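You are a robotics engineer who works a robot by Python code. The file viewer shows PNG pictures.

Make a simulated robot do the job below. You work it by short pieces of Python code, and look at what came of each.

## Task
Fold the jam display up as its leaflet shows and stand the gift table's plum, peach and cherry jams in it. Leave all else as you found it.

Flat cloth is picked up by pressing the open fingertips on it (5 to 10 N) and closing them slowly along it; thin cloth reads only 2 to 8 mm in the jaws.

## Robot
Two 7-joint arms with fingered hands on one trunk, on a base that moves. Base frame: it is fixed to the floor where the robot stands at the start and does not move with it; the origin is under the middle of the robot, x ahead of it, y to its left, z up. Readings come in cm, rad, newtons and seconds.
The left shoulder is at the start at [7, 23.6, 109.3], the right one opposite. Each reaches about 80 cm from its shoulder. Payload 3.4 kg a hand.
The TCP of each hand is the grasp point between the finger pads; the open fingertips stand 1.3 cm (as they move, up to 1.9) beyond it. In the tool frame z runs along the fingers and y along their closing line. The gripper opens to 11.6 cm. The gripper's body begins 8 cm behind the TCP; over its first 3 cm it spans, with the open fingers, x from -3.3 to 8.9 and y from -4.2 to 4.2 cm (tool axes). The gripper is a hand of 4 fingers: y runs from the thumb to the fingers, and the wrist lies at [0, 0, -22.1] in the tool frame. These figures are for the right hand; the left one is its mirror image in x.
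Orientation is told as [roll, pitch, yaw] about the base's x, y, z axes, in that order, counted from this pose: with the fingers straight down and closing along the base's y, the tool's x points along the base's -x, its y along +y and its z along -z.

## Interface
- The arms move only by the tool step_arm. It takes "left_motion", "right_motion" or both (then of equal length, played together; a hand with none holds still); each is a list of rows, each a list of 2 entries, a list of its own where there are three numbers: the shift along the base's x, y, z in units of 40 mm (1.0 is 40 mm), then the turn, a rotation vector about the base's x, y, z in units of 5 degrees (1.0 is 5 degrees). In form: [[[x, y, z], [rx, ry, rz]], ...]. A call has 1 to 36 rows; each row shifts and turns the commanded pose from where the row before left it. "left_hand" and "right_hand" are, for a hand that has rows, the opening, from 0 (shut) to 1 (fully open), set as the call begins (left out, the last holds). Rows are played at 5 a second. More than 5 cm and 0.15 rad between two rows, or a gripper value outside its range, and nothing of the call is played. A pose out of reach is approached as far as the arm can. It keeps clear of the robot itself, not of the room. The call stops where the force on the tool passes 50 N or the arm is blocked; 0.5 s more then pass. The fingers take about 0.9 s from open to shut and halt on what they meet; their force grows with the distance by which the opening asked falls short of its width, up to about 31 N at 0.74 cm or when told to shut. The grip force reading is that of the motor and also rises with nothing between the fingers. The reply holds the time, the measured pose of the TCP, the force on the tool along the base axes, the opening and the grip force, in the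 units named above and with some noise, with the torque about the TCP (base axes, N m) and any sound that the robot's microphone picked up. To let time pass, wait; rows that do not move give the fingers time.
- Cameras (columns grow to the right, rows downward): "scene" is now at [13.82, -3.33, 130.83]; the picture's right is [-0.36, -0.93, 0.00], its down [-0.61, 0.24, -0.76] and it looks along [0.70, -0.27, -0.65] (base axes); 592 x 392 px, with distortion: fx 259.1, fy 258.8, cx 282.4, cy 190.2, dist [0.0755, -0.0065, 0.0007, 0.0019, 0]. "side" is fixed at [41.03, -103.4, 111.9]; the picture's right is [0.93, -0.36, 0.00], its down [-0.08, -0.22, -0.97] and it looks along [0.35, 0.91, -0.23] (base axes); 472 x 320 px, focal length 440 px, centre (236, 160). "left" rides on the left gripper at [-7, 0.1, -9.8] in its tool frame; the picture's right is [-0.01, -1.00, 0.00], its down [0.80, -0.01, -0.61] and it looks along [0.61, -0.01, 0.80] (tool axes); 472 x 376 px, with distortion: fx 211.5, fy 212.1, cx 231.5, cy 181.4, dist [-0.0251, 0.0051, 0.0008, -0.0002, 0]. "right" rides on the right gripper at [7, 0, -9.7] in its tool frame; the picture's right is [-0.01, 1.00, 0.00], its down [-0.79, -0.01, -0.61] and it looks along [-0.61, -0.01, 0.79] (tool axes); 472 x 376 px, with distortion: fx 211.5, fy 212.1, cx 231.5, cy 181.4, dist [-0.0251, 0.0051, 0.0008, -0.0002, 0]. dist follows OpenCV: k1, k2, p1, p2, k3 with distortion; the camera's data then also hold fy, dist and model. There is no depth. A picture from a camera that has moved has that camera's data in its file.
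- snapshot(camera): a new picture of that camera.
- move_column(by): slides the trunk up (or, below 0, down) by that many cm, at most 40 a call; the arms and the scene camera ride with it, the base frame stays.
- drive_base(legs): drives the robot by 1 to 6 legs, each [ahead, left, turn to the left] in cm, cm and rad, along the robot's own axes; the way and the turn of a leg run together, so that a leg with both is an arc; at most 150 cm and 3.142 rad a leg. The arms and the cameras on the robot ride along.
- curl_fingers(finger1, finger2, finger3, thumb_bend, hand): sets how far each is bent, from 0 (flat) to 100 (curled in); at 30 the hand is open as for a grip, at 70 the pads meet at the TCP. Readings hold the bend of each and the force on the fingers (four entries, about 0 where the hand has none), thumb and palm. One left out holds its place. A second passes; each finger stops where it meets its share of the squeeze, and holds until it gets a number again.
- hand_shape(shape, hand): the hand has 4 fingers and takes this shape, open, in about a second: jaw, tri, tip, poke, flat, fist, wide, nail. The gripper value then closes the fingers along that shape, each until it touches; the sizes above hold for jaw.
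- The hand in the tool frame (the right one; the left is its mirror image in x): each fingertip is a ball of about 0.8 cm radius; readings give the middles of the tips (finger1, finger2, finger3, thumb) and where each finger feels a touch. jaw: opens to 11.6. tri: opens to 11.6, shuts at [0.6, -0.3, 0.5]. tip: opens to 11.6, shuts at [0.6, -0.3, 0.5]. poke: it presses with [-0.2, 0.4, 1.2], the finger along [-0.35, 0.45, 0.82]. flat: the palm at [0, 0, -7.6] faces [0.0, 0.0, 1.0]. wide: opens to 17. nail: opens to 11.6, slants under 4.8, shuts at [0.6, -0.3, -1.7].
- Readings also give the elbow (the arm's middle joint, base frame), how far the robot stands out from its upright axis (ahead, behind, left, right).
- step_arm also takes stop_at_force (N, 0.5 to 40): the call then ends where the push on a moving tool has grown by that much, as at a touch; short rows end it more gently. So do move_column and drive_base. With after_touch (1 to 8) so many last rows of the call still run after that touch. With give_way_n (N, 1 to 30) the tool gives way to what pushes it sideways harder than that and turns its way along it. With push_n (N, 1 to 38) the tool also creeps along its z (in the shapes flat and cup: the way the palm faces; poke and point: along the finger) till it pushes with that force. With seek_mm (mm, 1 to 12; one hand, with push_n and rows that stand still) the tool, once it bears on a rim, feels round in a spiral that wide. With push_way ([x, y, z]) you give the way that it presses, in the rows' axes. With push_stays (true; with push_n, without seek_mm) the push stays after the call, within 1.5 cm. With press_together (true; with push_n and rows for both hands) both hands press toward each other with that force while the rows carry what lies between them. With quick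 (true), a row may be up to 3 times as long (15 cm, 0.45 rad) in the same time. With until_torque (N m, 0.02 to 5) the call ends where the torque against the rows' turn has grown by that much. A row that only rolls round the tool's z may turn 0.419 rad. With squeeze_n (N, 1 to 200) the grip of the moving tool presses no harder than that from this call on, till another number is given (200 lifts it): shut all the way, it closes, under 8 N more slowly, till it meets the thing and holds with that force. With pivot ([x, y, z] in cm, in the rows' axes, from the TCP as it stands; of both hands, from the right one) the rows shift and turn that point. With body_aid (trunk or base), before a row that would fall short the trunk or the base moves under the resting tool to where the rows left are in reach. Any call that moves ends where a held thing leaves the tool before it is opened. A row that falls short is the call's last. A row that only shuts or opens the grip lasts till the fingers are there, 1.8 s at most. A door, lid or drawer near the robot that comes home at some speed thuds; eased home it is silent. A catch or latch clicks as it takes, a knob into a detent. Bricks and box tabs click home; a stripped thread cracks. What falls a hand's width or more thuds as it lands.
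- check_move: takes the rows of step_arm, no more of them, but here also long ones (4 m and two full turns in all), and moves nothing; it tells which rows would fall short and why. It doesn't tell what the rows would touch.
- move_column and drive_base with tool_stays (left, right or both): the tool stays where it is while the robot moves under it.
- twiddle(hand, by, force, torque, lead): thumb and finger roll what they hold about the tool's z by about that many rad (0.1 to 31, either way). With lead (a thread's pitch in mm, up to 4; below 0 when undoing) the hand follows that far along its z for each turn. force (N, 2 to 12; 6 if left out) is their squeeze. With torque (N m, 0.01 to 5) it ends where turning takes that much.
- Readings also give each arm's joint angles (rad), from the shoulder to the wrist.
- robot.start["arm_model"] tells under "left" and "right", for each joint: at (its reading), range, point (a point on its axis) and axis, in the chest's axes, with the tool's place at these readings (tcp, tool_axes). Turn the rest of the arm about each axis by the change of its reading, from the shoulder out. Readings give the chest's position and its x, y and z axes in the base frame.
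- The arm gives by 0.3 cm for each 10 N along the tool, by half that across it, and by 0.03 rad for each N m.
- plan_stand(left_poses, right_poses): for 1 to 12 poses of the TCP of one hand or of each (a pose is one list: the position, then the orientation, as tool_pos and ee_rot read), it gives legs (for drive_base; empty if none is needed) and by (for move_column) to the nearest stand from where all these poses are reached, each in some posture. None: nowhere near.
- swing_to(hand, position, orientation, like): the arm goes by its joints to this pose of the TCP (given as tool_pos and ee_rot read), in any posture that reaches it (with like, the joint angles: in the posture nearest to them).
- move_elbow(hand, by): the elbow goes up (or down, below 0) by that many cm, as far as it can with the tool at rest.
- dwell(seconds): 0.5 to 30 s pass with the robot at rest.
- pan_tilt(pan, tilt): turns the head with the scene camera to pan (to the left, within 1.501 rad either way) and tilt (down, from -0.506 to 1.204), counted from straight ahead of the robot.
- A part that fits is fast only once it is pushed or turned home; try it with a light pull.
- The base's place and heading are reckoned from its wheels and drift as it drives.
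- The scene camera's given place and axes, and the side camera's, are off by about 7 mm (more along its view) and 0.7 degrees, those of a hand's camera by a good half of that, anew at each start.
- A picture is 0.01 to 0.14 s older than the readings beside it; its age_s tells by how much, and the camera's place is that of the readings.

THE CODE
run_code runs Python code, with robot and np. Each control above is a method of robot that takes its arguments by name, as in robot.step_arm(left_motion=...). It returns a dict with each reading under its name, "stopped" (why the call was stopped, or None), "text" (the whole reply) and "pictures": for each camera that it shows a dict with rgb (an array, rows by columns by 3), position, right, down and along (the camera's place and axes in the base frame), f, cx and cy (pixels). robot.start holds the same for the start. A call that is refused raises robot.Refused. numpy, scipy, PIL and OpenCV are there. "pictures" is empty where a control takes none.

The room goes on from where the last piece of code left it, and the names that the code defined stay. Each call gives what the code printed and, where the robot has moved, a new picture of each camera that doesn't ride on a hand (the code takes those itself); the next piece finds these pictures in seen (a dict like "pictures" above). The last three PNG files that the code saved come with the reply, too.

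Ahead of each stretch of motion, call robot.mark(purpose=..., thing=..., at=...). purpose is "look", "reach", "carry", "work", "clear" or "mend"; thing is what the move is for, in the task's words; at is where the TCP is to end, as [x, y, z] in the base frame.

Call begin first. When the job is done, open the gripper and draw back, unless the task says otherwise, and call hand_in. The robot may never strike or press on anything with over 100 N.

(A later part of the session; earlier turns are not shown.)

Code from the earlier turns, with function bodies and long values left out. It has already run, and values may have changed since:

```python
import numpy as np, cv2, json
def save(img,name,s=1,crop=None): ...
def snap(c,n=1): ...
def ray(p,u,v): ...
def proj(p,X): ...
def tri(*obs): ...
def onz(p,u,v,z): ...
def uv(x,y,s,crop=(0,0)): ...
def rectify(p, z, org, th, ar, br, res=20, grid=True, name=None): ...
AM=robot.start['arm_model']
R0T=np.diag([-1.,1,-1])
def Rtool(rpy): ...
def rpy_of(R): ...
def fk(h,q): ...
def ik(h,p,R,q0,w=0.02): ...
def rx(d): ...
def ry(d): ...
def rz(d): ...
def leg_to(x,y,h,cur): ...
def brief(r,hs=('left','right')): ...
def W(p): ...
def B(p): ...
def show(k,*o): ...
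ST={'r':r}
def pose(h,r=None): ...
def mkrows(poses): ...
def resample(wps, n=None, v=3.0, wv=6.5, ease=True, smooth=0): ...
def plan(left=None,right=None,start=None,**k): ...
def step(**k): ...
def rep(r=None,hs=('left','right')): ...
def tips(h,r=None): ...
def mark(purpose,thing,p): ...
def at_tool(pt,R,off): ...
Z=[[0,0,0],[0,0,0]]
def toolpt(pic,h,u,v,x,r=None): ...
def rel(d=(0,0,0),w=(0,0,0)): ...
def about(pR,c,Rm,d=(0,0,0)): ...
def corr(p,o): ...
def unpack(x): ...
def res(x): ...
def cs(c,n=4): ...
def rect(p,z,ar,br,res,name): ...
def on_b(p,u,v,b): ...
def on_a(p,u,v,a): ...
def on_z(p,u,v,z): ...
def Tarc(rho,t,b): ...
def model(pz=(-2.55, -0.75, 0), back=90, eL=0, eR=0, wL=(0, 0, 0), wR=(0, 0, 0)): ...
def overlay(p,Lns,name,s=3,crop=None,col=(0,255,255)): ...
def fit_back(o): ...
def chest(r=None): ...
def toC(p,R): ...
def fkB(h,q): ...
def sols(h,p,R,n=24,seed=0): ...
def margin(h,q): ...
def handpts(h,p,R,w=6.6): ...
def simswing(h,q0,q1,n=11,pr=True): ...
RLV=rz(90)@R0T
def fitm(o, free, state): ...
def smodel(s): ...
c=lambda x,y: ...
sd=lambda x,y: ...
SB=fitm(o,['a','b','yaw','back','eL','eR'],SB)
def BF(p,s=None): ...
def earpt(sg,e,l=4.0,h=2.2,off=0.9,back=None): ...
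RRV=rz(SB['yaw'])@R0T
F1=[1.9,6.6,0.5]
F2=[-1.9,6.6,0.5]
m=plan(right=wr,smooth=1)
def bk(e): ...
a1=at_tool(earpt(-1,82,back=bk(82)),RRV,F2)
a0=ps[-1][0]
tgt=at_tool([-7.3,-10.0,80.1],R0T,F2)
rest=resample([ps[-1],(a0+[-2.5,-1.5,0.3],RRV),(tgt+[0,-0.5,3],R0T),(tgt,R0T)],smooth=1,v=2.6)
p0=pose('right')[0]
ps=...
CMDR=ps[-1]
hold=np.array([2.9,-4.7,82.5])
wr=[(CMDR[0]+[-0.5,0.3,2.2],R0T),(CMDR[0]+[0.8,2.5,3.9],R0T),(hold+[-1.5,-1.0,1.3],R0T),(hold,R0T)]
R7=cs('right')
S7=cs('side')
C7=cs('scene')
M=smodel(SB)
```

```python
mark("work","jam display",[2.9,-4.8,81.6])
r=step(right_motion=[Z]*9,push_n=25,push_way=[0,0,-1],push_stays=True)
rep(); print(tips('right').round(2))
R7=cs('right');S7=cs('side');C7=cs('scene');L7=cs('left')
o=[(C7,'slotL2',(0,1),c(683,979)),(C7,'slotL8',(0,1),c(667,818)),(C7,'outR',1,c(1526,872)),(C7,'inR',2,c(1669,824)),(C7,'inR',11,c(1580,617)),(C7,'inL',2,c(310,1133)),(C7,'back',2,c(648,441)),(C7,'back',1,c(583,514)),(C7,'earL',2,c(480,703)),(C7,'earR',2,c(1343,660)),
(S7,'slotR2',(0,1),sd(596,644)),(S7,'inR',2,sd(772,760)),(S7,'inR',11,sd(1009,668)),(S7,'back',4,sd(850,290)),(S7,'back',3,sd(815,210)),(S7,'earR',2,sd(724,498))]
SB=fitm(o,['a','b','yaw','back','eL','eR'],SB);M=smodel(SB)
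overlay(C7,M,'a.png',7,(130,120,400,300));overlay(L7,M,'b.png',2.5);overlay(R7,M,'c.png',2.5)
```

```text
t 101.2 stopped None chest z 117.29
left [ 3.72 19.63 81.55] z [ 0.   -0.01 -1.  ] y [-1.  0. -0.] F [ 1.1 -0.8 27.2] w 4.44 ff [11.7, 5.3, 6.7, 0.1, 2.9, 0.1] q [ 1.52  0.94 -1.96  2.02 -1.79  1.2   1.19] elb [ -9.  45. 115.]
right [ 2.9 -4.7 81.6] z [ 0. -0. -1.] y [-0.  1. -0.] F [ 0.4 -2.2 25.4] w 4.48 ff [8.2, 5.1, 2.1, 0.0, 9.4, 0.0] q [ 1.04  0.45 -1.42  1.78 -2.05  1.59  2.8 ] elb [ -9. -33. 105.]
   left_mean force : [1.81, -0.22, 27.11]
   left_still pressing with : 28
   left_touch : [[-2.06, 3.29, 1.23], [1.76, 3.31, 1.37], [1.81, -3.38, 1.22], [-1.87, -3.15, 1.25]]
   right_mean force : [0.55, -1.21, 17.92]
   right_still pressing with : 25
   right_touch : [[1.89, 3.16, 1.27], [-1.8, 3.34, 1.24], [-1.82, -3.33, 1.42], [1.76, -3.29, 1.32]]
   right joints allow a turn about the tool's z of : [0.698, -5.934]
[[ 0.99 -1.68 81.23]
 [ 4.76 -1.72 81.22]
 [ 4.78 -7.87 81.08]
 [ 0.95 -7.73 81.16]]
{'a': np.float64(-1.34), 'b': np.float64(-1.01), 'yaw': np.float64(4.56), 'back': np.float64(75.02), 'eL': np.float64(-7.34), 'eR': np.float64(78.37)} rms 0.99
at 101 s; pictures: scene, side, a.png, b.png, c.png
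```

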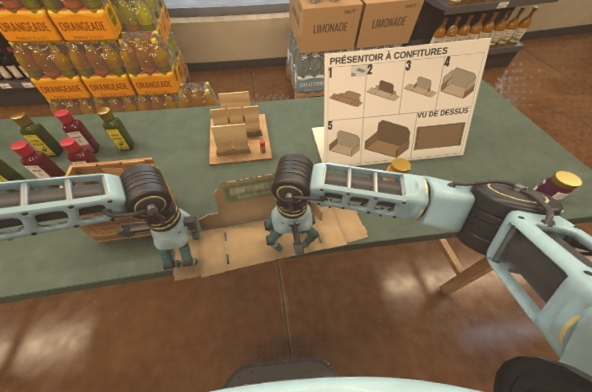

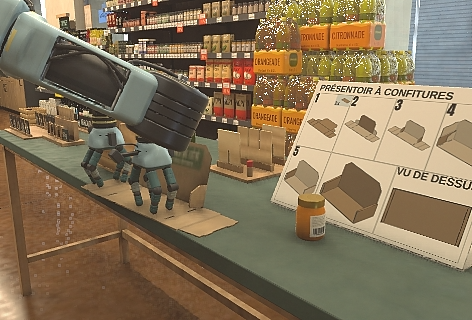

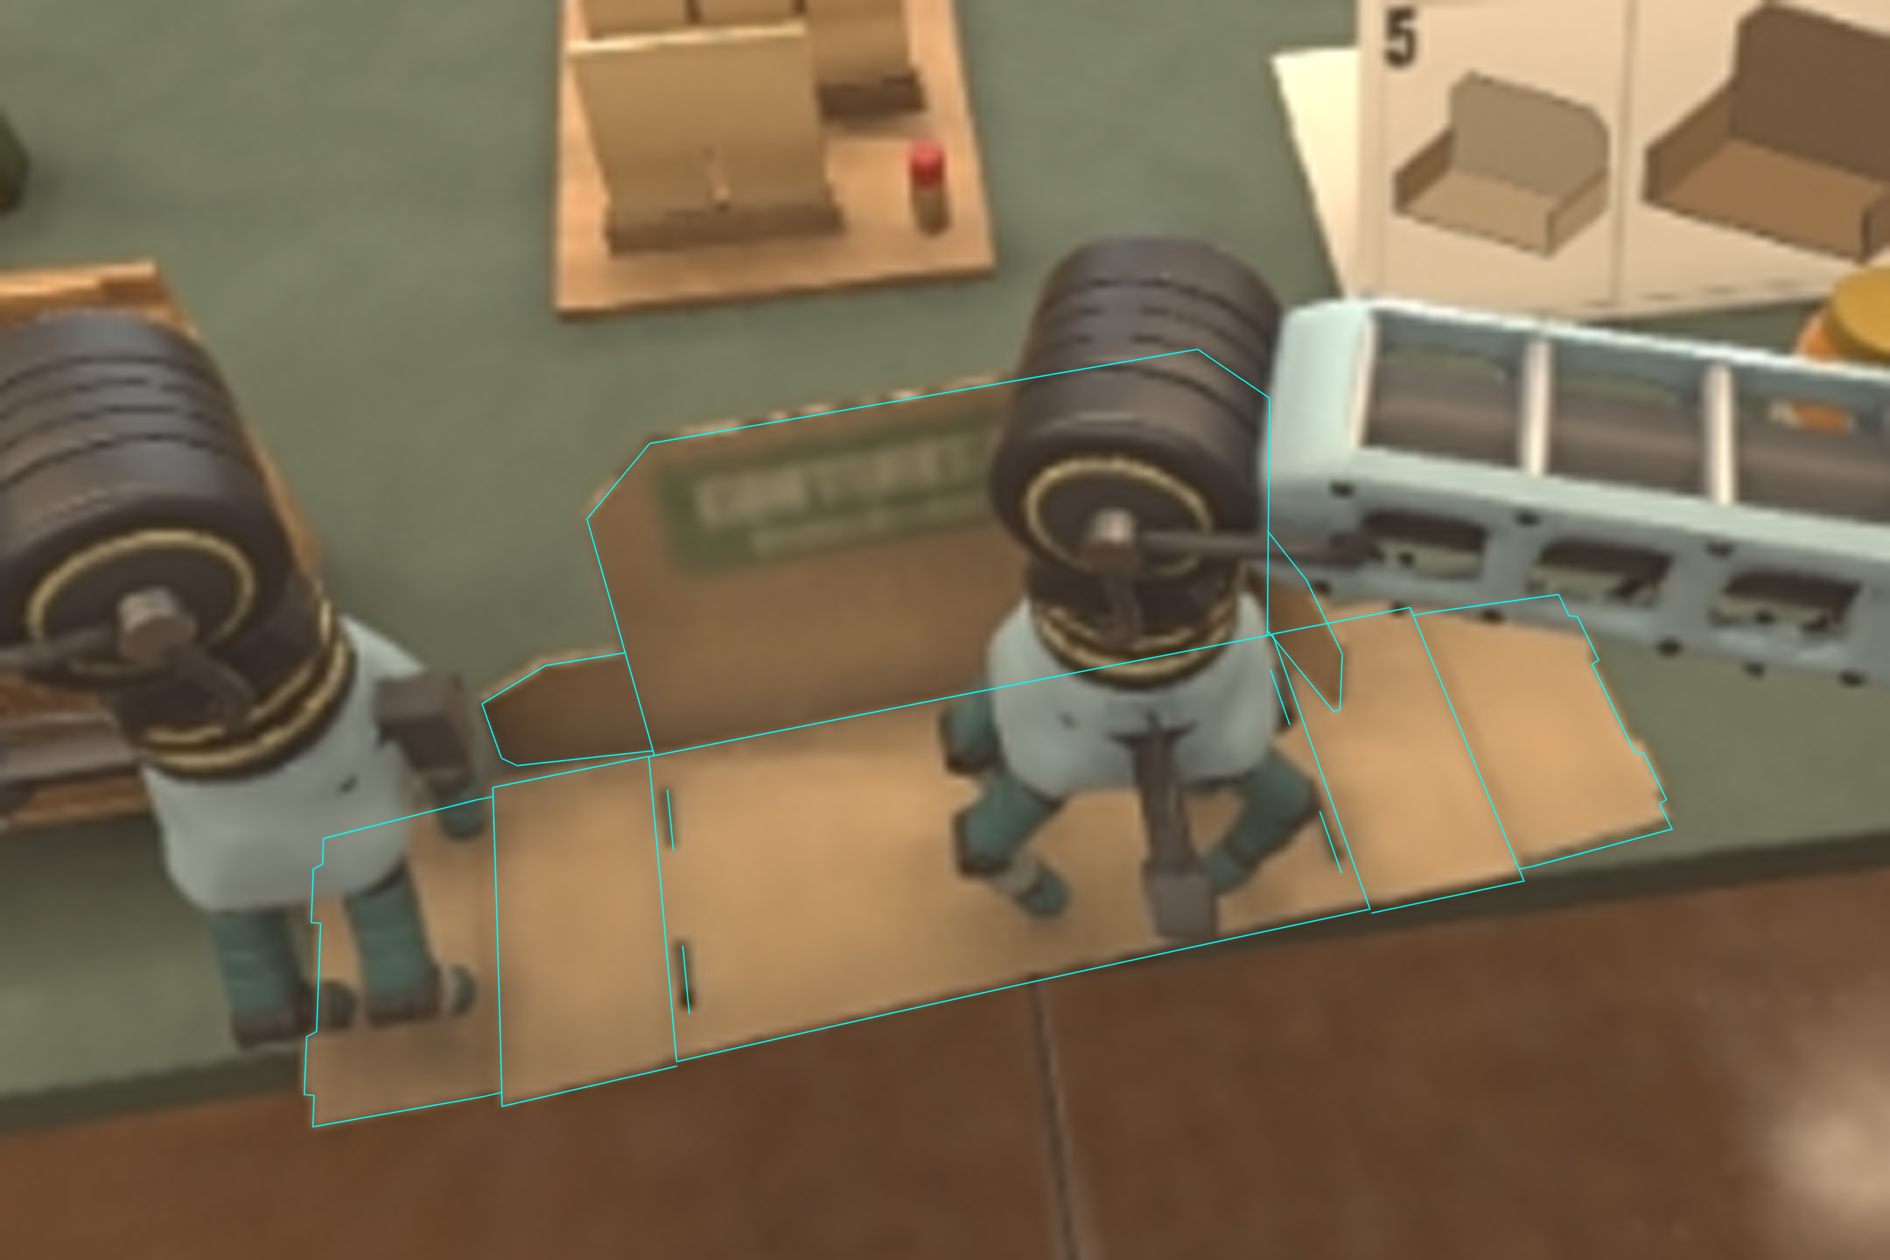

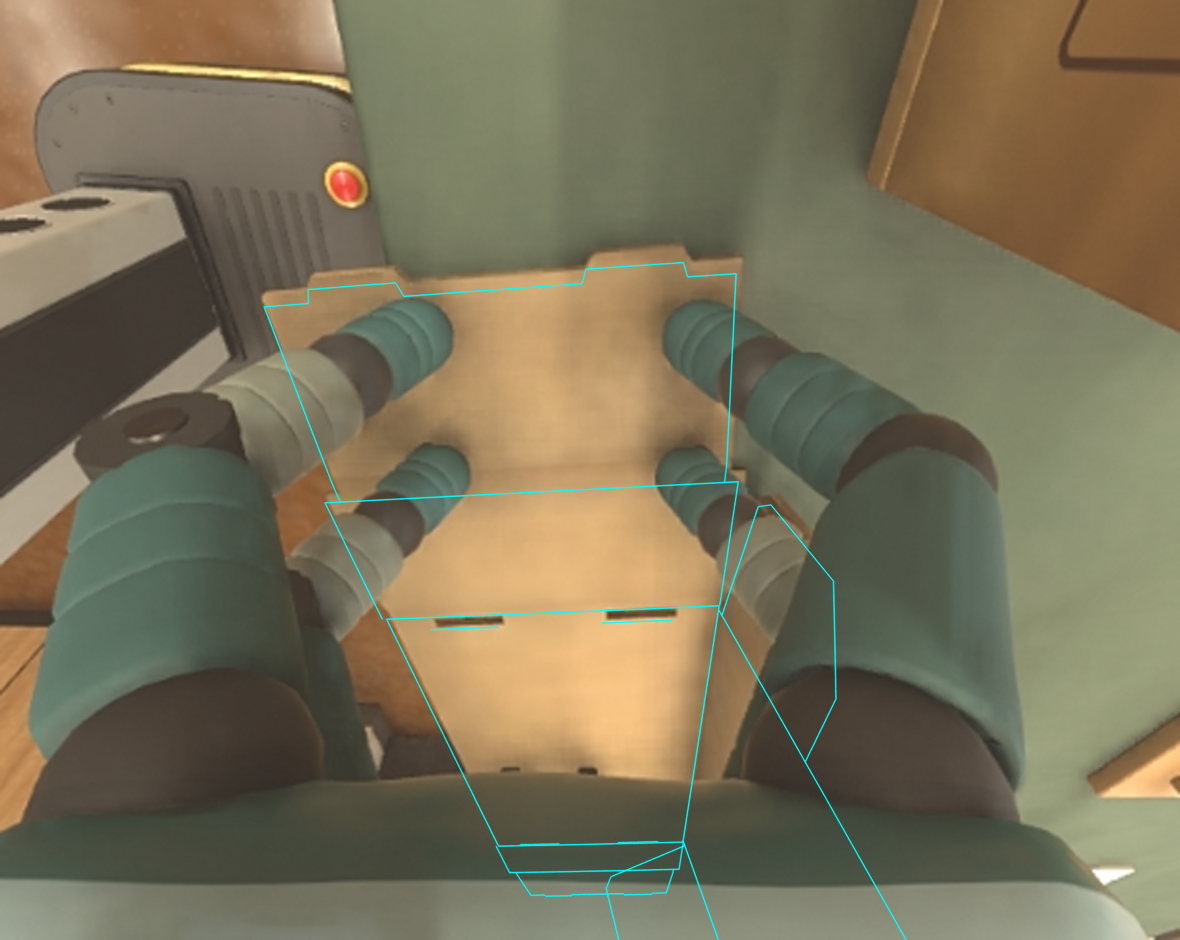

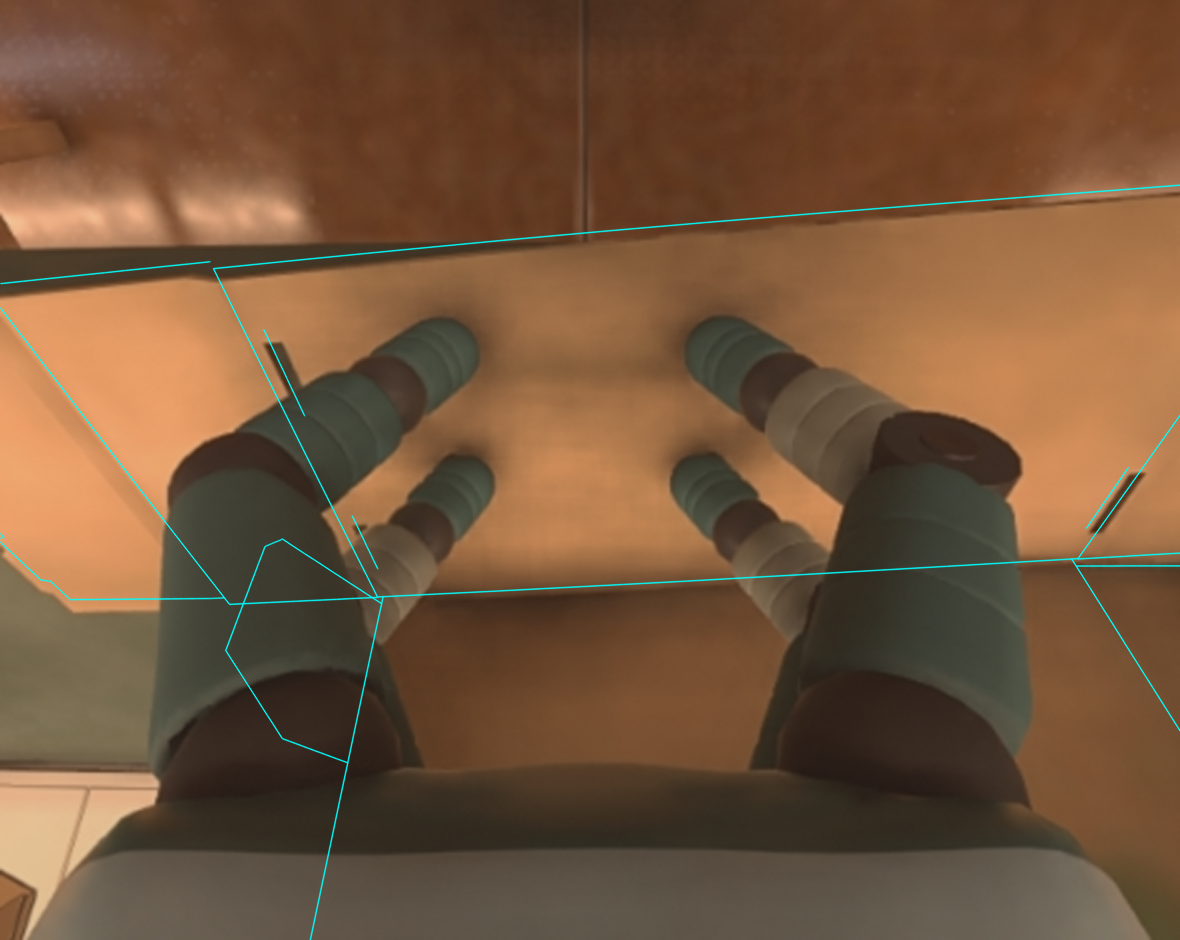

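```python
def model(pz=(-2.55,-0.75,0),back=90,eL=0,eR=0,wL=(0,0,0),wR=(0,0,0),zc=80.2):
    Lns={};D=11.35
    def T(P): return np.array([rz(pz[2])@np.array(p,float)+[pz[0],pz[1],zc] for p in P])
    Lns['base']=T([[0,11.7,0],[0,-11.7,0],[D,-11.7,0],[D,11.7,0],[0,11.7,0]])
    Rb=ry(-back);ob=np.array([D,0,0])
    Lns['back']=T([ob+Rb@np.array(p,float) for p in [[0,11.5,0],[10.95,11.5,0],[13.45,9,0],[13.45,-9,0],[10.95,-11.5,0],[0,-11.5,0]]])
    for sg,e,w,n in ((1,eL,wL,'L'),(-1,eR,wR,'R')):
        c_,s_=np.cos(np.radians(e)),np.sin(np.radians(e))
        Lns['ear'+n]=T([ob+Rb@np.array([h,sg*(11.5+l*c_),l*s_]) for h,l in [(5.05,0),(4.85,2.75),(3.4,5.25),(0.7,5.25),(0.25,4.8),(0.25,0)]])
        A=np.radians(np.cumsum(w));dv=lambda a:np.array([0,sg*np.cos(a),np.sin(a)])
        p0=np.array([0,sg*11.7,0]);p1=p0+5.45*dv(A[0]);p2=p1+0.55*dv(A[1]);p3=p2+5.15*dv(A[2]);p4=p3+0.3*dv(A[2]);ex=np.array([1.,0,0])
        Lns['out'+n]=T([p0-0.15*ex,p1-0.15*ex,p1+11.37*ex,p0+11.37*ex])
        Lns['in'+n]=T([p1+0.3*ex,p2+0.3*ex,p3+0.6*ex,p3+1.6*ex,p4+1.7*ex,p4+3.6*ex,p3+3.7*ex,p3+7.5*ex,p4+7.6*ex,p4+9.6*ex,p3+9.7*ex,p3+10.7*ex,p2+11*ex,p1+11*ex])
        for t0 in (2.63,8.6): Lns['slot%s%d'%(n,t0)]=T([[t0-1.2,sg*11.15,0.08],[t0+1.2,sg*11.15,0.08]])
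    return Lns
def smodel(s): return model((s['a'],s['b'],s['yaw']),s['back'],s['eL'],s['eR'],(s['tL'],s['fL']/2,s['fL']/2),(s['tR'],s['fR']/2,s['fR']/2),s['z'])
def BF(p,s=None):
    s=s or SB; return rz(s['yaw'])@np.array(p,float)+[s['a'],s['b'],s['z']]
SB['z']=80.2;hc=lambda x,y:uv(x,y,2.5)
o2=[x for x in o if not (x[0] is C7 and x[1]=='inR' and x[2]==11)]+[(L7,'slotL2',(0,1),hc(469,622)),(L7,'slotL8',(0,1),hc(641,613)),(L7,'inL',2,hc(263,296)),(L7,'inL',11,hc(741,260)),(R7,'slotL8',(0,1),hc(1117,503)),(R7,'inR',11,hc(73,611))]
SB=fitm(o2,['a','b','yaw','z','back','eL','eR'],SB)
print('coffret corner',on_z(L7,*hc(884,189),80.1),on_z(L7,*hc(1179,328),80.1),'table edge',on_z(L7,*hc(335,5),80.1),on_z(L7,*hc(383,250),80.1))
RLE=rz(90+SB['yaw'])@R0T; F3=[1.9,-5.05,0.5]
def bk2(e): return np.interp(e,[0,40,70,100,150],[78,85,85,81,77])
pre=earpt(1,-8,off=2.0)
P0=pose('left'); P0=(P0[0]+[0,0,-0.8],P0[1])
wl=[(P0[0]+[0,0,2.0],RLV),(at_tool([pre[0]+0.2,17.7,82.4],RLE,F3),RLE),(at_tool(pre,RLE,F3),RLE)]
ps=resample([P0]+wl,v=2.0)+[(at_tool(earpt(1,e,back=bk2(e)),RLE,F3),RLE) for e in [0,12,27,44,62,80,98,116,132,144,151]]
for p,R in ps: print(p.round(1),handpts('left',p,R,5.05)[[0,2,3,4]].round(1).tolist())
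print(robot.check_move(left_motion=mkrows(ps))['text'])
```

```text
{'a': np.float64(-1.2), 'b': np.float64(-0.78), 'yaw': np.float64(4.72), 'z': np.float64(80.17), 'back': np.float64(75.51), 'eL': np.float64(-7.42), 'eR': np.float64(76.72)} rms 0.94
coffret corner [10.04 24.27 80.1 ] [17.75 21.6  80.1 ] table edge [ 0.33 26.86 80.1 ] [ 0.3  23.02 80.1 ]
[ 3.7 19.6 80.7] [[8.8, 21.5, 80.2], [8.8, 17.7, 80.3], [-1.3, 17.7, 80.3], [3.7, 28.6, 89.7]]
[ 3.7 19.6 81.4] [[8.8, 21.5, 80.9], [8.8, 17.7, 80.9], [-1.3, 17.7, 80.9], [3.7, 28.6, 90.4]]
[ 3.8 19.6 82.8] [[8.8, 21.5, 82.3], [8.8, 17.7, 82.3], [-1.3, 17.7, 82.3], [3.8, 28.5, 91.8]]
[ 5.4 19.4 82.8] [[10.4, 21.5, 82.3], [10.6, 17.7, 82.3], [0.5, 17.3, 82.3], [5.0, 28.3, 91.8]]
[ 6.8 18.9 82.8] [[11.7, 21.2, 82.3], [12.0, 17.5, 82.3], [2.0, 16.6, 82.3], [6.1, 27.8, 91.8]]
[ 6.7 17.7 82.4] [[11.6, 20.0, 81.9], [11.9, 16.2, 81.9], [1.9, 15.3, 81.9], [6.0, 26.5, 91.4]]
[ 6.7 17.  82.2] [[11.5, 19.3, 81.7], [11.9, 15.5, 81.7], [1.8, 14.7, 81.7], [5.9, 25.9, 91.2]]
[ 5.  17.2 82.6] [[9.9, 19.5, 82.1], [10.2, 15.7, 82.1], [0.1, 14.9, 82.1], [4.2, 26.1, 91.6]]
[ 4.1 17.2 82.8] [[8.9, 19.5, 82.3], [9.3, 15.7, 82.3], [-0.8, 14.9, 82.3], [3.3, 26.1, 91.8]]
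[ 2.9 17.  83. ] [[7.8, 19.3, 82.5], [8.1, 15.5, 82.5], [-2.0, 14.7, 82.5], [2.2, 25.9, 92.0]]
[ 1.8 16.4 83.1] [[6.6, 18.7, 82.6], [7.0, 15.0, 82.6], [-3.1, 14.1, 82.6], [1.0, 25.3, 92.1]]
[ 0.9 15.5 83.1] [[5.7, 17.8, 82.6], [6.1, 14.0, 82.6], [-4.0, 13.2, 82.6], [0.1, 24.4, 92.1]]
[ 0.3 14.4 83.3] [[5.2, 16.7, 82.8], [5.5, 12.9, 82.8], [-4.5, 12.1, 82.8], [-0.4, 23.3, 92.3]]
[ 0.3 13.1 83.5] [[5.1, 15.4, 83.0], [5.4, 11.6, 83.0], [-4.6, 10.8, 83.0], [-0.5, 22.0, 92.5]]
[ 0.5 11.9 83.6] [[5.4, 14.2, 83.1], [5.7, 10.4, 83.1], [-4.3, 9.6, 83.1], [-0.2, 20.7, 92.6]]
[ 1.1 10.8 83.5] [[6.0, 13.2, 83.0], [6.3, 9.4, 83.0], [-3.8, 8.5, 83.0], [0.4, 19.7, 92.5]]
[ 1.7 10.2 83.5] [[6.6, 12.5, 83.0], [6.9, 8.7, 83.0], [-3.2, 7.9, 83.0], [0.9, 19.1, 92.5]]
[ 2.1  9.9 83.4] [[7.0, 12.2, 82.9], [7.3, 8.4, 82.9], [-2.8, 7.6, 82.9], [1.3, 18.7, 92.4]]
every row is in reach
left fingertips at the last pose, as now bent (base frame): [[47.3, 1.7, 82.8], [48.8, -1.8, 82.8], [54.4, 0.7, 82.8], [52.7, 4.1, 82.8]]
at 101 s; pictures: scene, side
```

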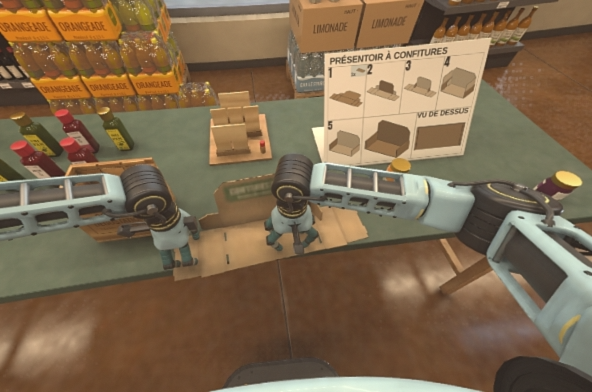

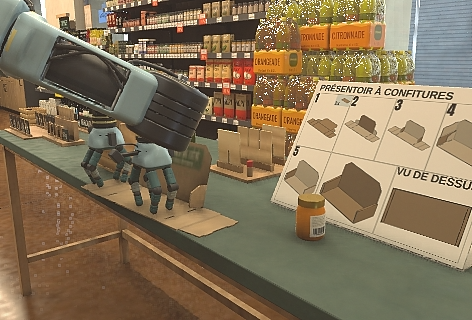

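```python
import inspect
print(SB)
print(len(ps))
for p in ps: print(np.round(p[0],2), np.round(rpy_of(p[1]),2) if True else '')
```

```text
{'a': np.float64(-1.1981923611128014), 'b': np.float64(-0.776971565084323), 'yaw': np.float64(4.722302185458014), 'back': np.float64(75.50861020691389), 'eL': np.float64(-7.424377918836212), 'eR': np.float64(76.72213731512844), 'tL': 0, 'fL': 0, 'tR': 0, 'fR': 0, 'z': np.float64(80.17409809523782)}
18
[ 3.72 19.63 80.75] [-0.    0.01  1.57]
[ 3.72 19.63 81.43] [-0.    0.    1.57]
[ 3.76 19.62 82.75] [0.   0.   1.57]
[ 5.44 19.38 82.83] [0.   0.   1.62]
[ 6.85 18.94 82.82] [0.   0.   1.65]
[ 6.73 17.66 82.39] [0.   0.   1.65]
[ 6.67 17.01 82.17] [0.   0.   1.65]
[ 4.98 17.19 82.64] [0.   0.   1.65]
[ 4.06 17.22 82.83] [0.   0.   1.65]
[ 2.93 17.   82.98] [0.   0.   1.65]
[ 1.76 16.43 83.05] [0.   0.   1.65]
[ 0.86 15.52 83.14] [0.   0.   1.65]
[ 0.34 14.38 83.28] [0.   0.   1.65]
[ 0.26 13.12 83.47] [0.   0.   1.65]
[ 0.53 11.86 83.55] [0.   0.   1.65]
[ 1.09 10.84 83.55] [0.   0.   1.65]
[ 1.68 10.19 83.49] [0.   0.   1.65]
[ 2.08  9.87 83.43] [0.   0.   1.65]
at 101 s; pictures: none, as the robot has not moved
```

```python
pc=cs('scene'); psd=cs('side'); pl=cs('left')
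overlay(pc,smodel(SB),'a.png',5,(130,100,400,300))
overlay(psd,smodel(SB),'b.png',5,(50,90,300,260))
overlay(pl,smodel(SB),'c.png',2.5)
rep()
```

```text
t 101.2 stopped None chest z 117.29
left [ 3.72 19.63 81.55] z [ 0.   -0.01 -1.  ] y [-1.  0. -0.] F [ 1.1 -0.8 27.2] w 4.44 ff [11.7, 5.3, 6.7, 0.1, 2.9, 0.1] q [ 1.52  0.94 -1.96  2.02 -1.79  1.2   1.19] elb [ -9.  45. 115.]
right [ 2.9 -4.7 81.6] z [ 0. -0. -1.] y [-0.  1. -0.] F [ 0.4 -2.2 25.4] w 4.48 ff [8.2, 5.1, 2.1, 0.0, 9.4, 0.0] q [ 1.04  0.45 -1.42  1.78 -2.05  1.59  2.8 ] elb [ -9. -33. 105.]
   left_mean force : [1.81, -0.22, 27.11]
   left_still pressing with : 28
   left_touch : [[-2.06, 3.29, 1.23], [1.76, 3.31, 1.37], [1.81, -3.38, 1.22], [-1.87, -3.15, 1.25]]
   right_mean force : [0.55, -1.21, 17.92]
   right_still pressing with : 25
   right_touch : [[1.89, 3.16, 1.27], [-1.8, 3.34, 1.24], [-1.82, -3.33, 1.42], [1.76, -3.29, 1.32]]
   right joints allow a turn about the tool's z of : [0.698, -5.934]
at 101 s; pictures: a.png, b.png, c.png
```

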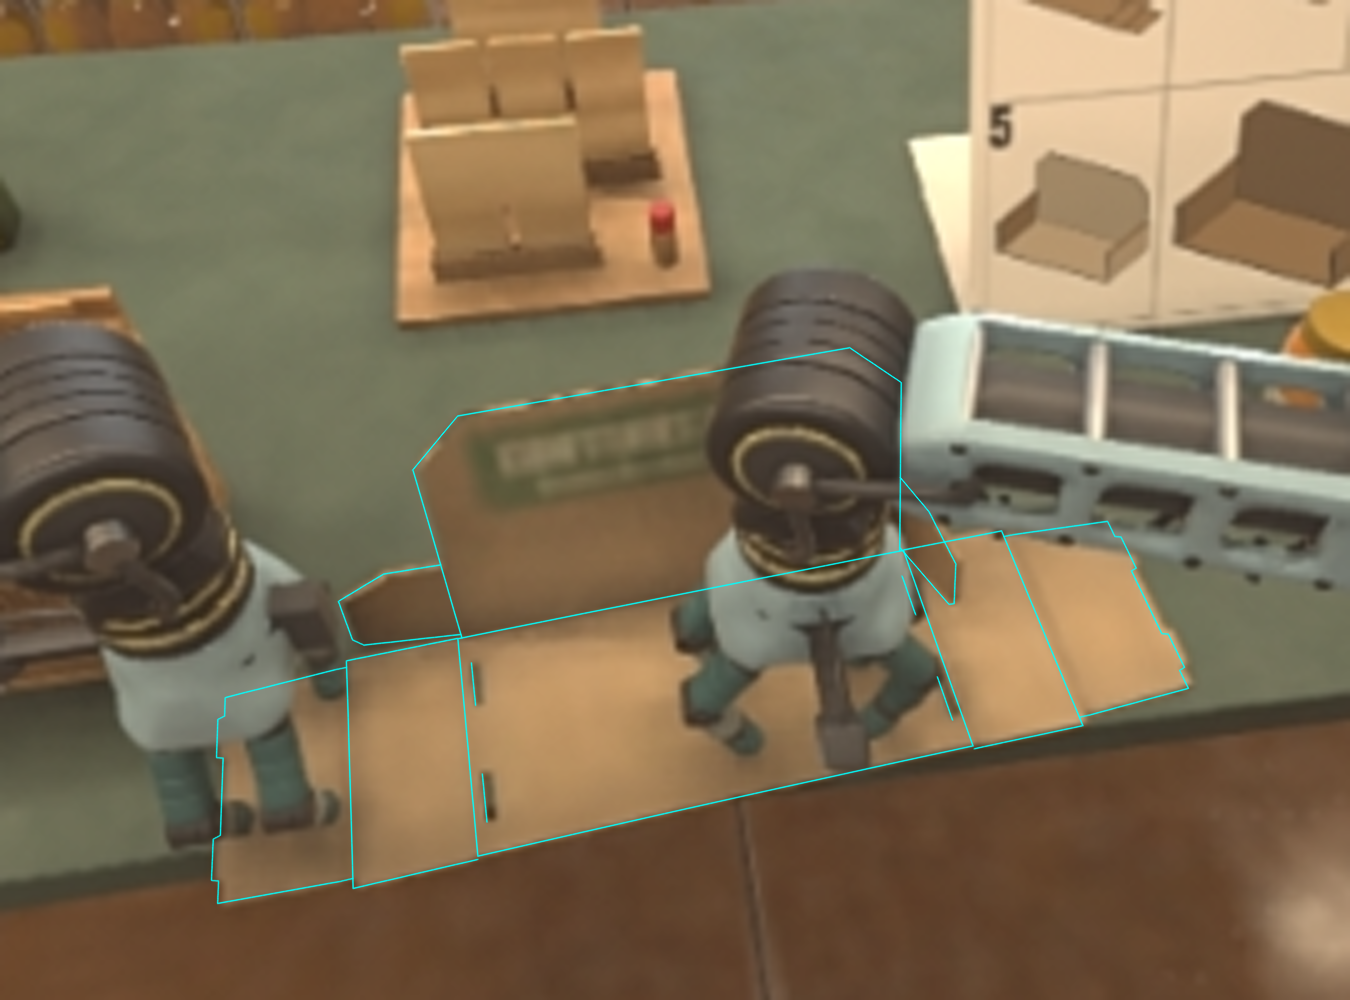

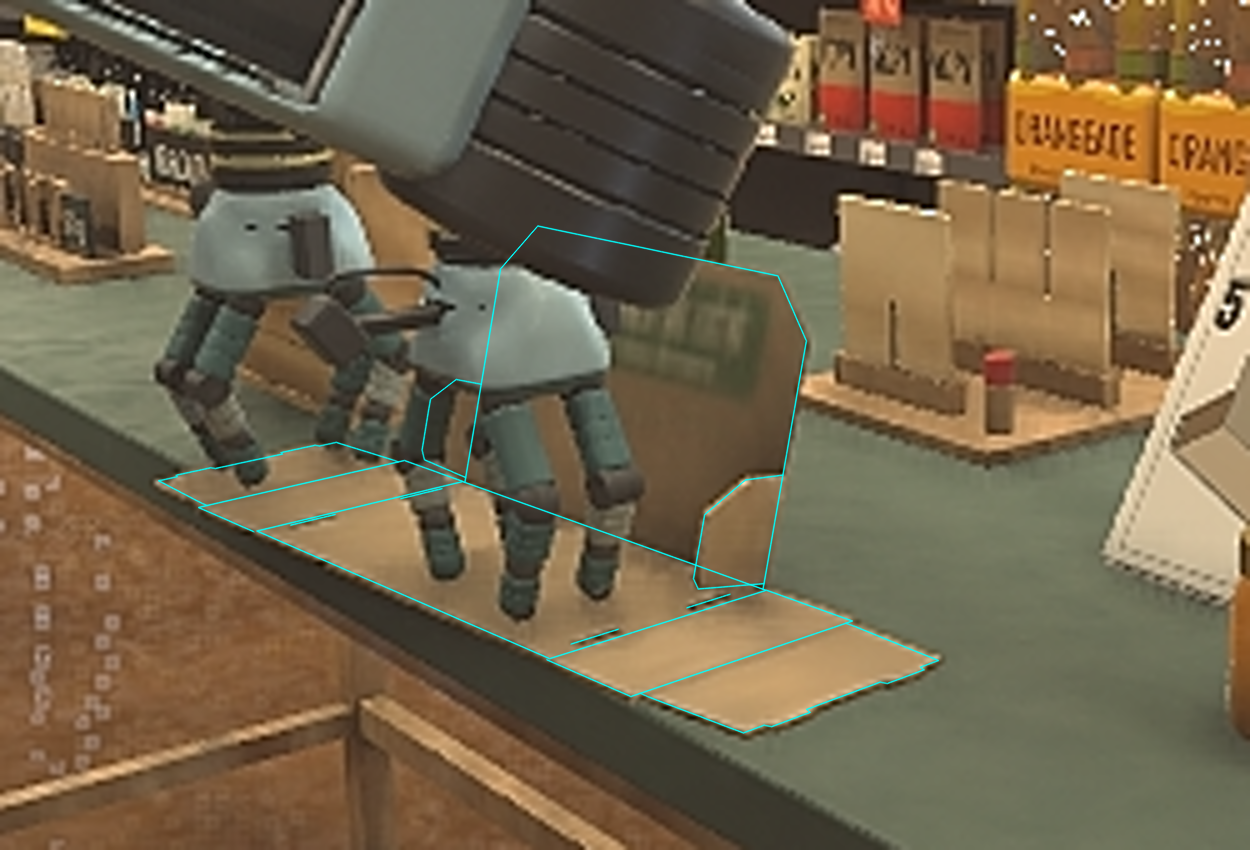

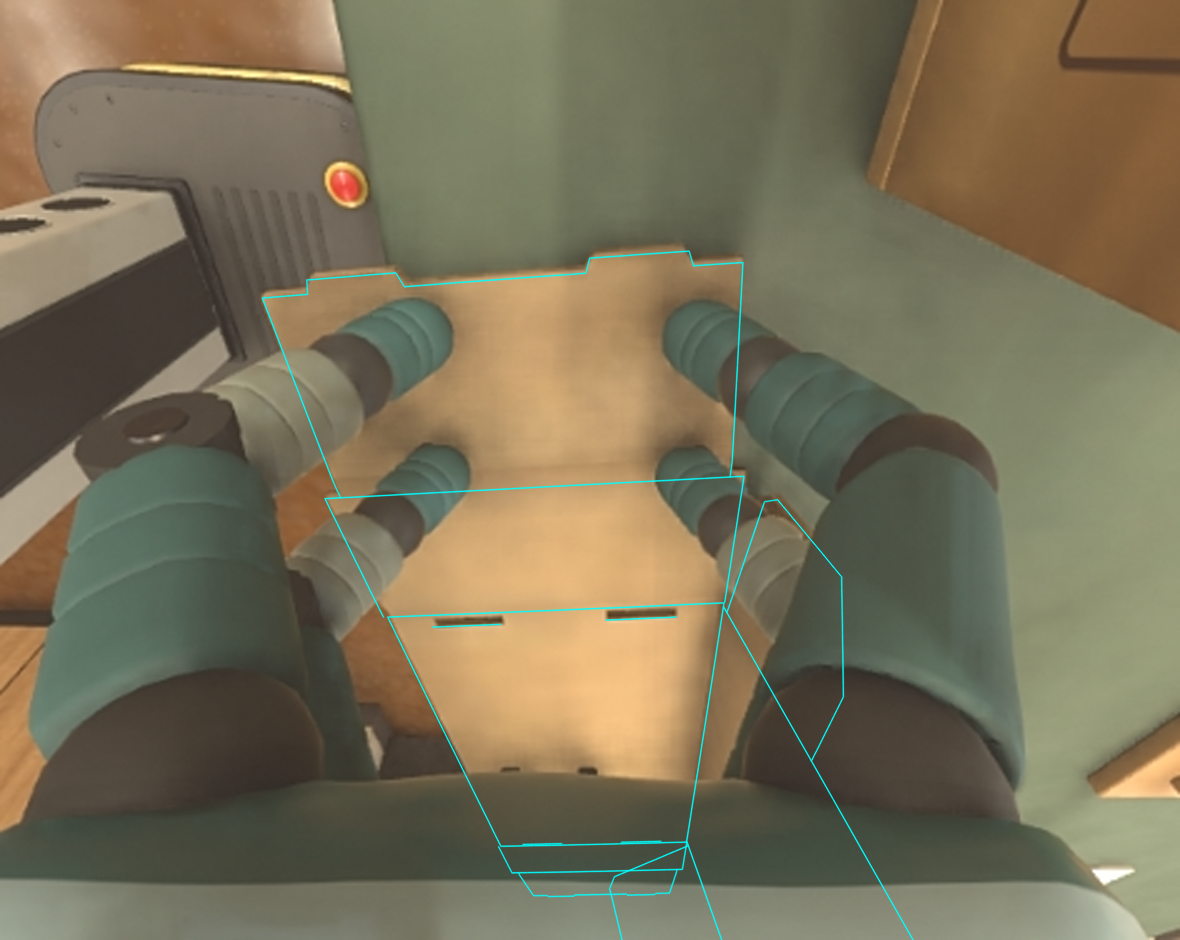

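```python
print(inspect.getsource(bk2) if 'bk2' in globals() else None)
mark('work','left ear of the jam display',ps[-1][0])
step(left_motion=mkrows(ps[:3]))
step(left_motion=mkrows(ps[2:]),left_hand=0.73)
rep()
pc=cs('scene'); pl=cs('left')
S2_=dict(SB); S2_['eL']=151
overlay(pc,smodel(S2_),'a.png',5,(130,100,400,300))
overlay(pl,smodel(S2_),'c.png',2.5)
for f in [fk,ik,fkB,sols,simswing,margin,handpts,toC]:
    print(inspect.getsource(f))
```

```text
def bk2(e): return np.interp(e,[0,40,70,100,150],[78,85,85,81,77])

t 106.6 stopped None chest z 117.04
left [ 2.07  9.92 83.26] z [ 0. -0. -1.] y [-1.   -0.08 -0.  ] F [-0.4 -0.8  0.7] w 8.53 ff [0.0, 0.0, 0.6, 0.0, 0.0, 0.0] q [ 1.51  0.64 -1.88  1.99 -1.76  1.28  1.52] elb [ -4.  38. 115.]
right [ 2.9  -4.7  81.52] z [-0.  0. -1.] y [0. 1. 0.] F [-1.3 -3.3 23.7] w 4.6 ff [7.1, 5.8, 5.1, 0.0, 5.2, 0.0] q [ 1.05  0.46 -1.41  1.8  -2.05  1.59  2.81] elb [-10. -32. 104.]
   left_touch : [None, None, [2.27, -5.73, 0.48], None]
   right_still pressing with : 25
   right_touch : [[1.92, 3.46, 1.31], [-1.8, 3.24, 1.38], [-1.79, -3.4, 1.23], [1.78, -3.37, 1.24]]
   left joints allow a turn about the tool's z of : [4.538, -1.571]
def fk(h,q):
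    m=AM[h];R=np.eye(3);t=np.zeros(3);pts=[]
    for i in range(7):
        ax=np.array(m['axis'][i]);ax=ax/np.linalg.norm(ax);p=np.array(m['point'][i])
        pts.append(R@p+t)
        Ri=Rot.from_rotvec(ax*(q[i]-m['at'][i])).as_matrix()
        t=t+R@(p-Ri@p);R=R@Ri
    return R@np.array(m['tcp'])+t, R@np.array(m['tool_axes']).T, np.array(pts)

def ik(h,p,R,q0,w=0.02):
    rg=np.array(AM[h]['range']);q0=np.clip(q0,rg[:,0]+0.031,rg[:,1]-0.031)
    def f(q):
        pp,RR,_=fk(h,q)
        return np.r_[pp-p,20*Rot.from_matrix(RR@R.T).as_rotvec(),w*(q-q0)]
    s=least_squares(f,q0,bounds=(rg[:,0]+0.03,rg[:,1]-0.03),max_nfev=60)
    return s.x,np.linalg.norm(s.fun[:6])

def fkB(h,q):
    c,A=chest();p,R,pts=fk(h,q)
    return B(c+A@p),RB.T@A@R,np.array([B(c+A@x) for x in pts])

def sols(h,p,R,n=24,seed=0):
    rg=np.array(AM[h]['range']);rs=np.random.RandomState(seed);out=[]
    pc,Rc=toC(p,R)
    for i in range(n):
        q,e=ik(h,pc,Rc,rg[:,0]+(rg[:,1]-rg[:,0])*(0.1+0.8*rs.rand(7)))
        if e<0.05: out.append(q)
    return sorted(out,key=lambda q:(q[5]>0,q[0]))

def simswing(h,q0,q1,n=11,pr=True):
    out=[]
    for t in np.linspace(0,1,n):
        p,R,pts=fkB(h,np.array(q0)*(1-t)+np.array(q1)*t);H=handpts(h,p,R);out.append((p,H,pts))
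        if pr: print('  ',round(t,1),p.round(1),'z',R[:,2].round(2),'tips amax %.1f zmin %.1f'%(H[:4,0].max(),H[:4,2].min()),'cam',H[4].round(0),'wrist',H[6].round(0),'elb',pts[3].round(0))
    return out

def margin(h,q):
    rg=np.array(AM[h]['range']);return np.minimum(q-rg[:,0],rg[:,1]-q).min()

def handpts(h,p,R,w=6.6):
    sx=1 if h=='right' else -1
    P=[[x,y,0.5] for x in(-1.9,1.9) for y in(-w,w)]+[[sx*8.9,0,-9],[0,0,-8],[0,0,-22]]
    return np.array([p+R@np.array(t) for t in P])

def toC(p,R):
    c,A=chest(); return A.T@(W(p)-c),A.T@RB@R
at 107 s; pictures: scene, side, a.png, c.png
```

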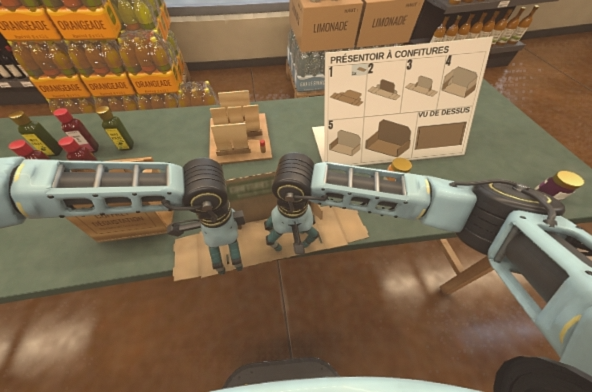

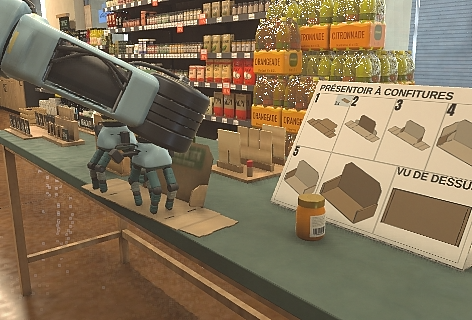

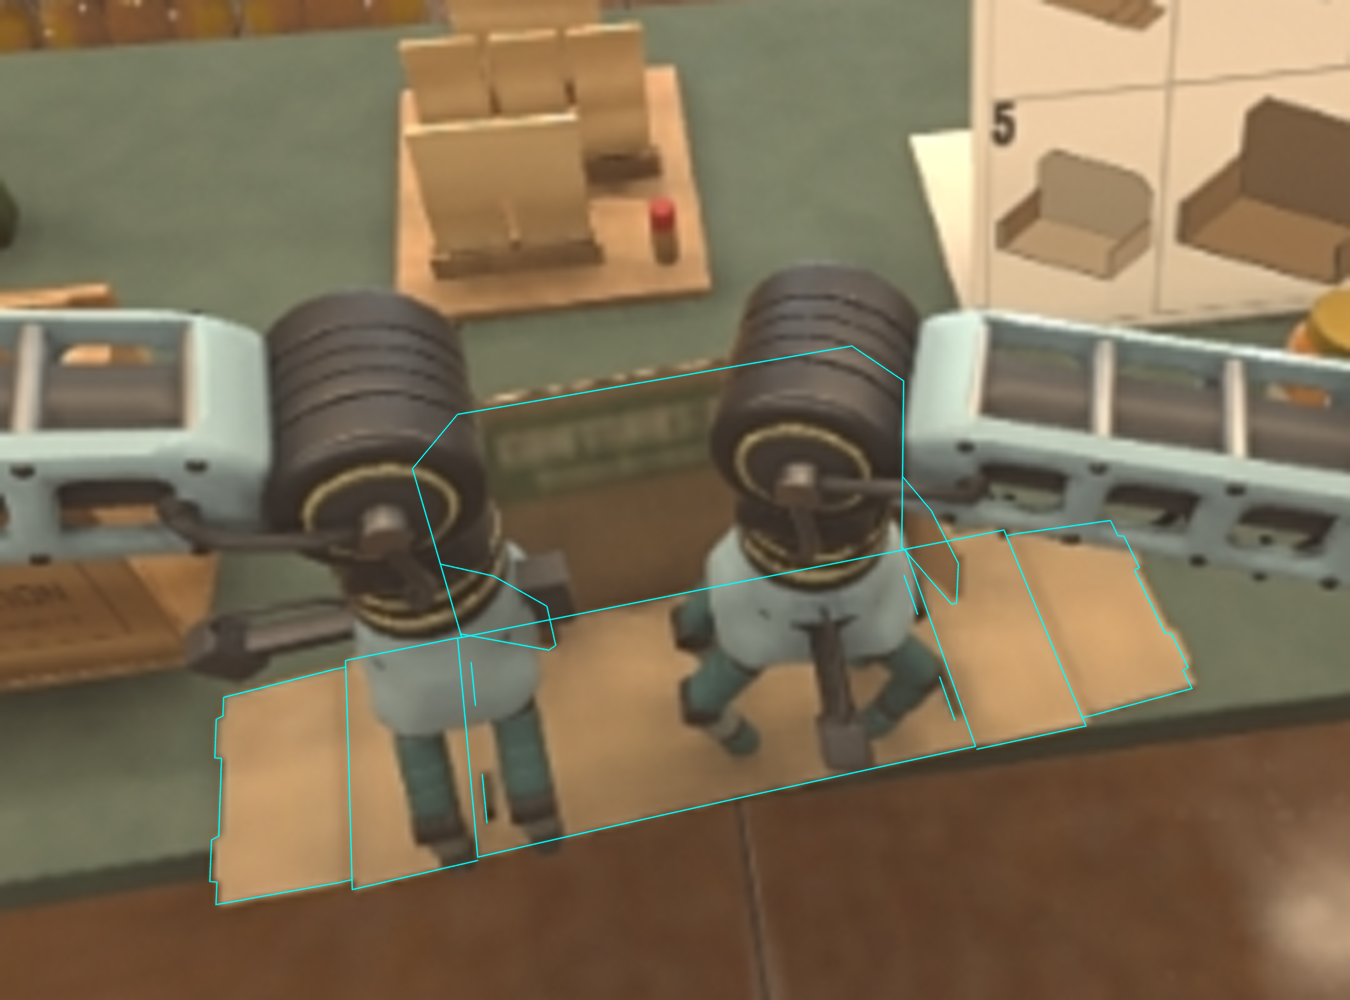

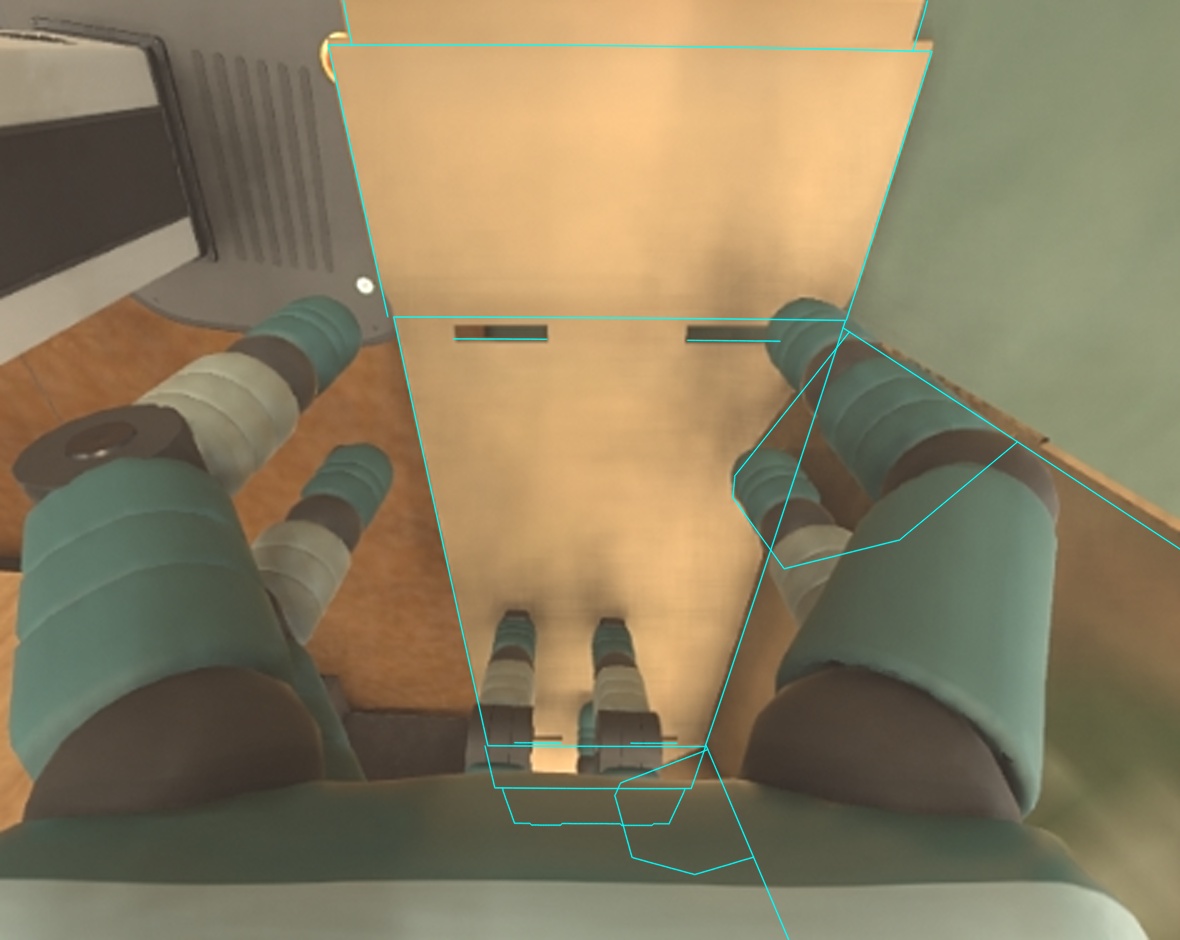

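```python
print(np.round(AM['left']['range'],2).tolist()); print(np.round(AM['right']['range'],2).tolist())
qL=np.array(ST['r']['left_joint angles'])
print(fkB('left',qL)[2].round(1))
RF0=rz(SB['yaw'])@rx(90)@ry(-90)@R0T
print(RF0.round(2))
pS=BF([0.4+1.2-0.5,11.7+8.65,0])
print(pS)
for q in sols('left',pS+[-4,0,0],RF0,40): print(q.round(2),round(margin('left',q),2),fkB('left',q)[2][3].round(0))
r=robot.check_move(left_motion=[rel((-3,0,1))]*3); print({k:v for k,v in r.items() if k!='pictures'})
```

```text
[[-1.15, 2.97], [-0.4, 2.57], [-2.57, 2.57], [0.03, 2.51], [-2.86, 2.86], [-2.01, 2.01], [-3.0, 3.0]]
[[-1.15, 2.97], [-0.4, 2.57], [-2.57, 2.57], [0.03, 2.51], [-2.86, 2.86], [-2.01, 2.01], [-3.0, 3.0]]
[[-29.2  18.9 117.1]
 [-28.7  25.6 117.1]
 [-21.9  30.1 116.7]
 [ -4.5  38.3 114.8]
 [ -0.6  29.6 111.5]
 [  1.9  10.  105.6]
 [  1.9  10.  100.1]]
[[-0.08 -0.    1.  ]
 [ 1.    0.    0.08]
 [-0.    1.   -0.  ]]
[-1.77726946 19.59450776 80.1740981 ]
[-0.86  0.32 -0.47  1.93 -2.23 -0.91  2.26] 0.29 [-47.  34.  98.]
[-0.82  0.4  -0.54  1.93 -2.13 -0.97  2.21] 0.34 [-45.  36.  98.]
[-0.7   0.54 -0.7   1.93 -1.96 -1.12  2.12] 0.45 [-42.  39.  97.]
[-0.3   0.77 -1.18  1.93 -1.65 -1.46  2.04] 0.54 [-33.  43.  96.]
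[-0.09  0.82 -1.43  1.93 -1.53 -1.61  2.03] 0.4 [-29.  44.  96.]
[-0.02  0.82 -1.5   1.93 -1.5  -1.65  2.04] 0.36 [-28.  44.  96.]
[ 0.09  0.82 -1.63  1.93 -1.45 -1.72  2.04] 0.29 [-26.  43.  96.]
[ 0.09  0.82 -1.64  1.93 -1.44 -1.72  2.04] 0.29 [-26.  43.  96.]
[ 0.25  0.8  -1.82  1.93 -1.36 -1.82  2.06] 0.19 [-23.  43.  97.]
[ 2.51  2.54  2.35  1.93 -1.88 -1.2   2.09] 0.03 [-40.  40.  97.]
[-1.03 -0.37 -0.02  1.93 -0.26  0.68 -0.01] 0.03 [-50.  17. 101.]
[-1.03 -0.37 -0.02  1.93 -0.26  0.68 -0.01] 0.03 [-50.  17. 101.]
[-1.02 -0.25 -0.09  1.93 -0.04  0.67 -0.18] 0.13 [-50.  20. 101.]
[-1.02 -0.21 -0.12  1.93  0.04  0.67 -0.24] 0.13 [-50.  21. 101.]
[-0.96  0.08 -0.29  1.93  0.56  0.75 -0.64] 0.19 [-49.  28.  99.]
[-0.92  0.2  -0.37  1.93  0.75  0.82 -0.77] 0.23 [-48.  31.  98.]
[-0.91  0.21 -0.38  1.93  0.76  0.83 -0.78] 0.24 [-48.  31.  98.]
[-0.82  0.4  -0.54  1.93  1.01  0.98 -0.94] 0.34 [-45.  36.  98.]
[-0.73  0.51 -0.65  1.93  1.14  1.08 -1.  ] 0.42 [-43.  38.  97.]
[-0.71  0.54 -0.69  1.93  1.18  1.11 -1.02] 0.45 [-42.  39.  97.]
[-0.64  0.6  -0.78  1.93  1.25  1.18 -1.05] 0.51 [-40.  40.  97.]
[-0.48  0.7  -0.97  1.93  1.38  1.33 -1.09] 0.59 [-37.  42.  96.]
[-0.2   0.8  -1.31  1.93  1.55  1.54 -1.11] 0.47 [-31.  43.  96.]
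[-0.09  0.82 -1.43  1.93  1.61  1.6  -1.11] 0.4 [-29.  44.  96.]
[-0.01  0.82 -1.52  1.93  1.65  1.65 -1.1 ] 0.35 [-28.  44.  96.]
[ 0.16  0.82 -1.71  1.93  1.73  1.76 -1.09] 0.25 [-25.  43.  96.]
[ 2.52  2.53  2.35  1.93  1.26  1.2  -1.05] 0.03 [-40.  40.  97.]
[ 2.53  2.52  2.33  1.93  1.28  1.21 -1.06] 0.04 [-40.  40.  97.]
[ 2.68  2.43  2.15  1.93  1.39  1.34 -1.09] 0.14 [-36.  42.  96.]
{'stopped': None, 'text': 'every row is in reach\nleft fingertips at the last pose, as now bent (base frame): [[37.0, -2.2, 85.7], [38.6, -5.7, 85.7], [47.7, -1.6, 85.8], [46.2, 2.0, 85.7]]', 'every row is in reach': '', 'left fingertips at the last pose, as now bent (base frame)': [[37.0, -2.2, 85.7], [38.6, -5.7, 85.7], [47.7, -1.6, 85.8], [46.2, 2.0, 85.7]]}
at 107 s; pictures: scene, side
```

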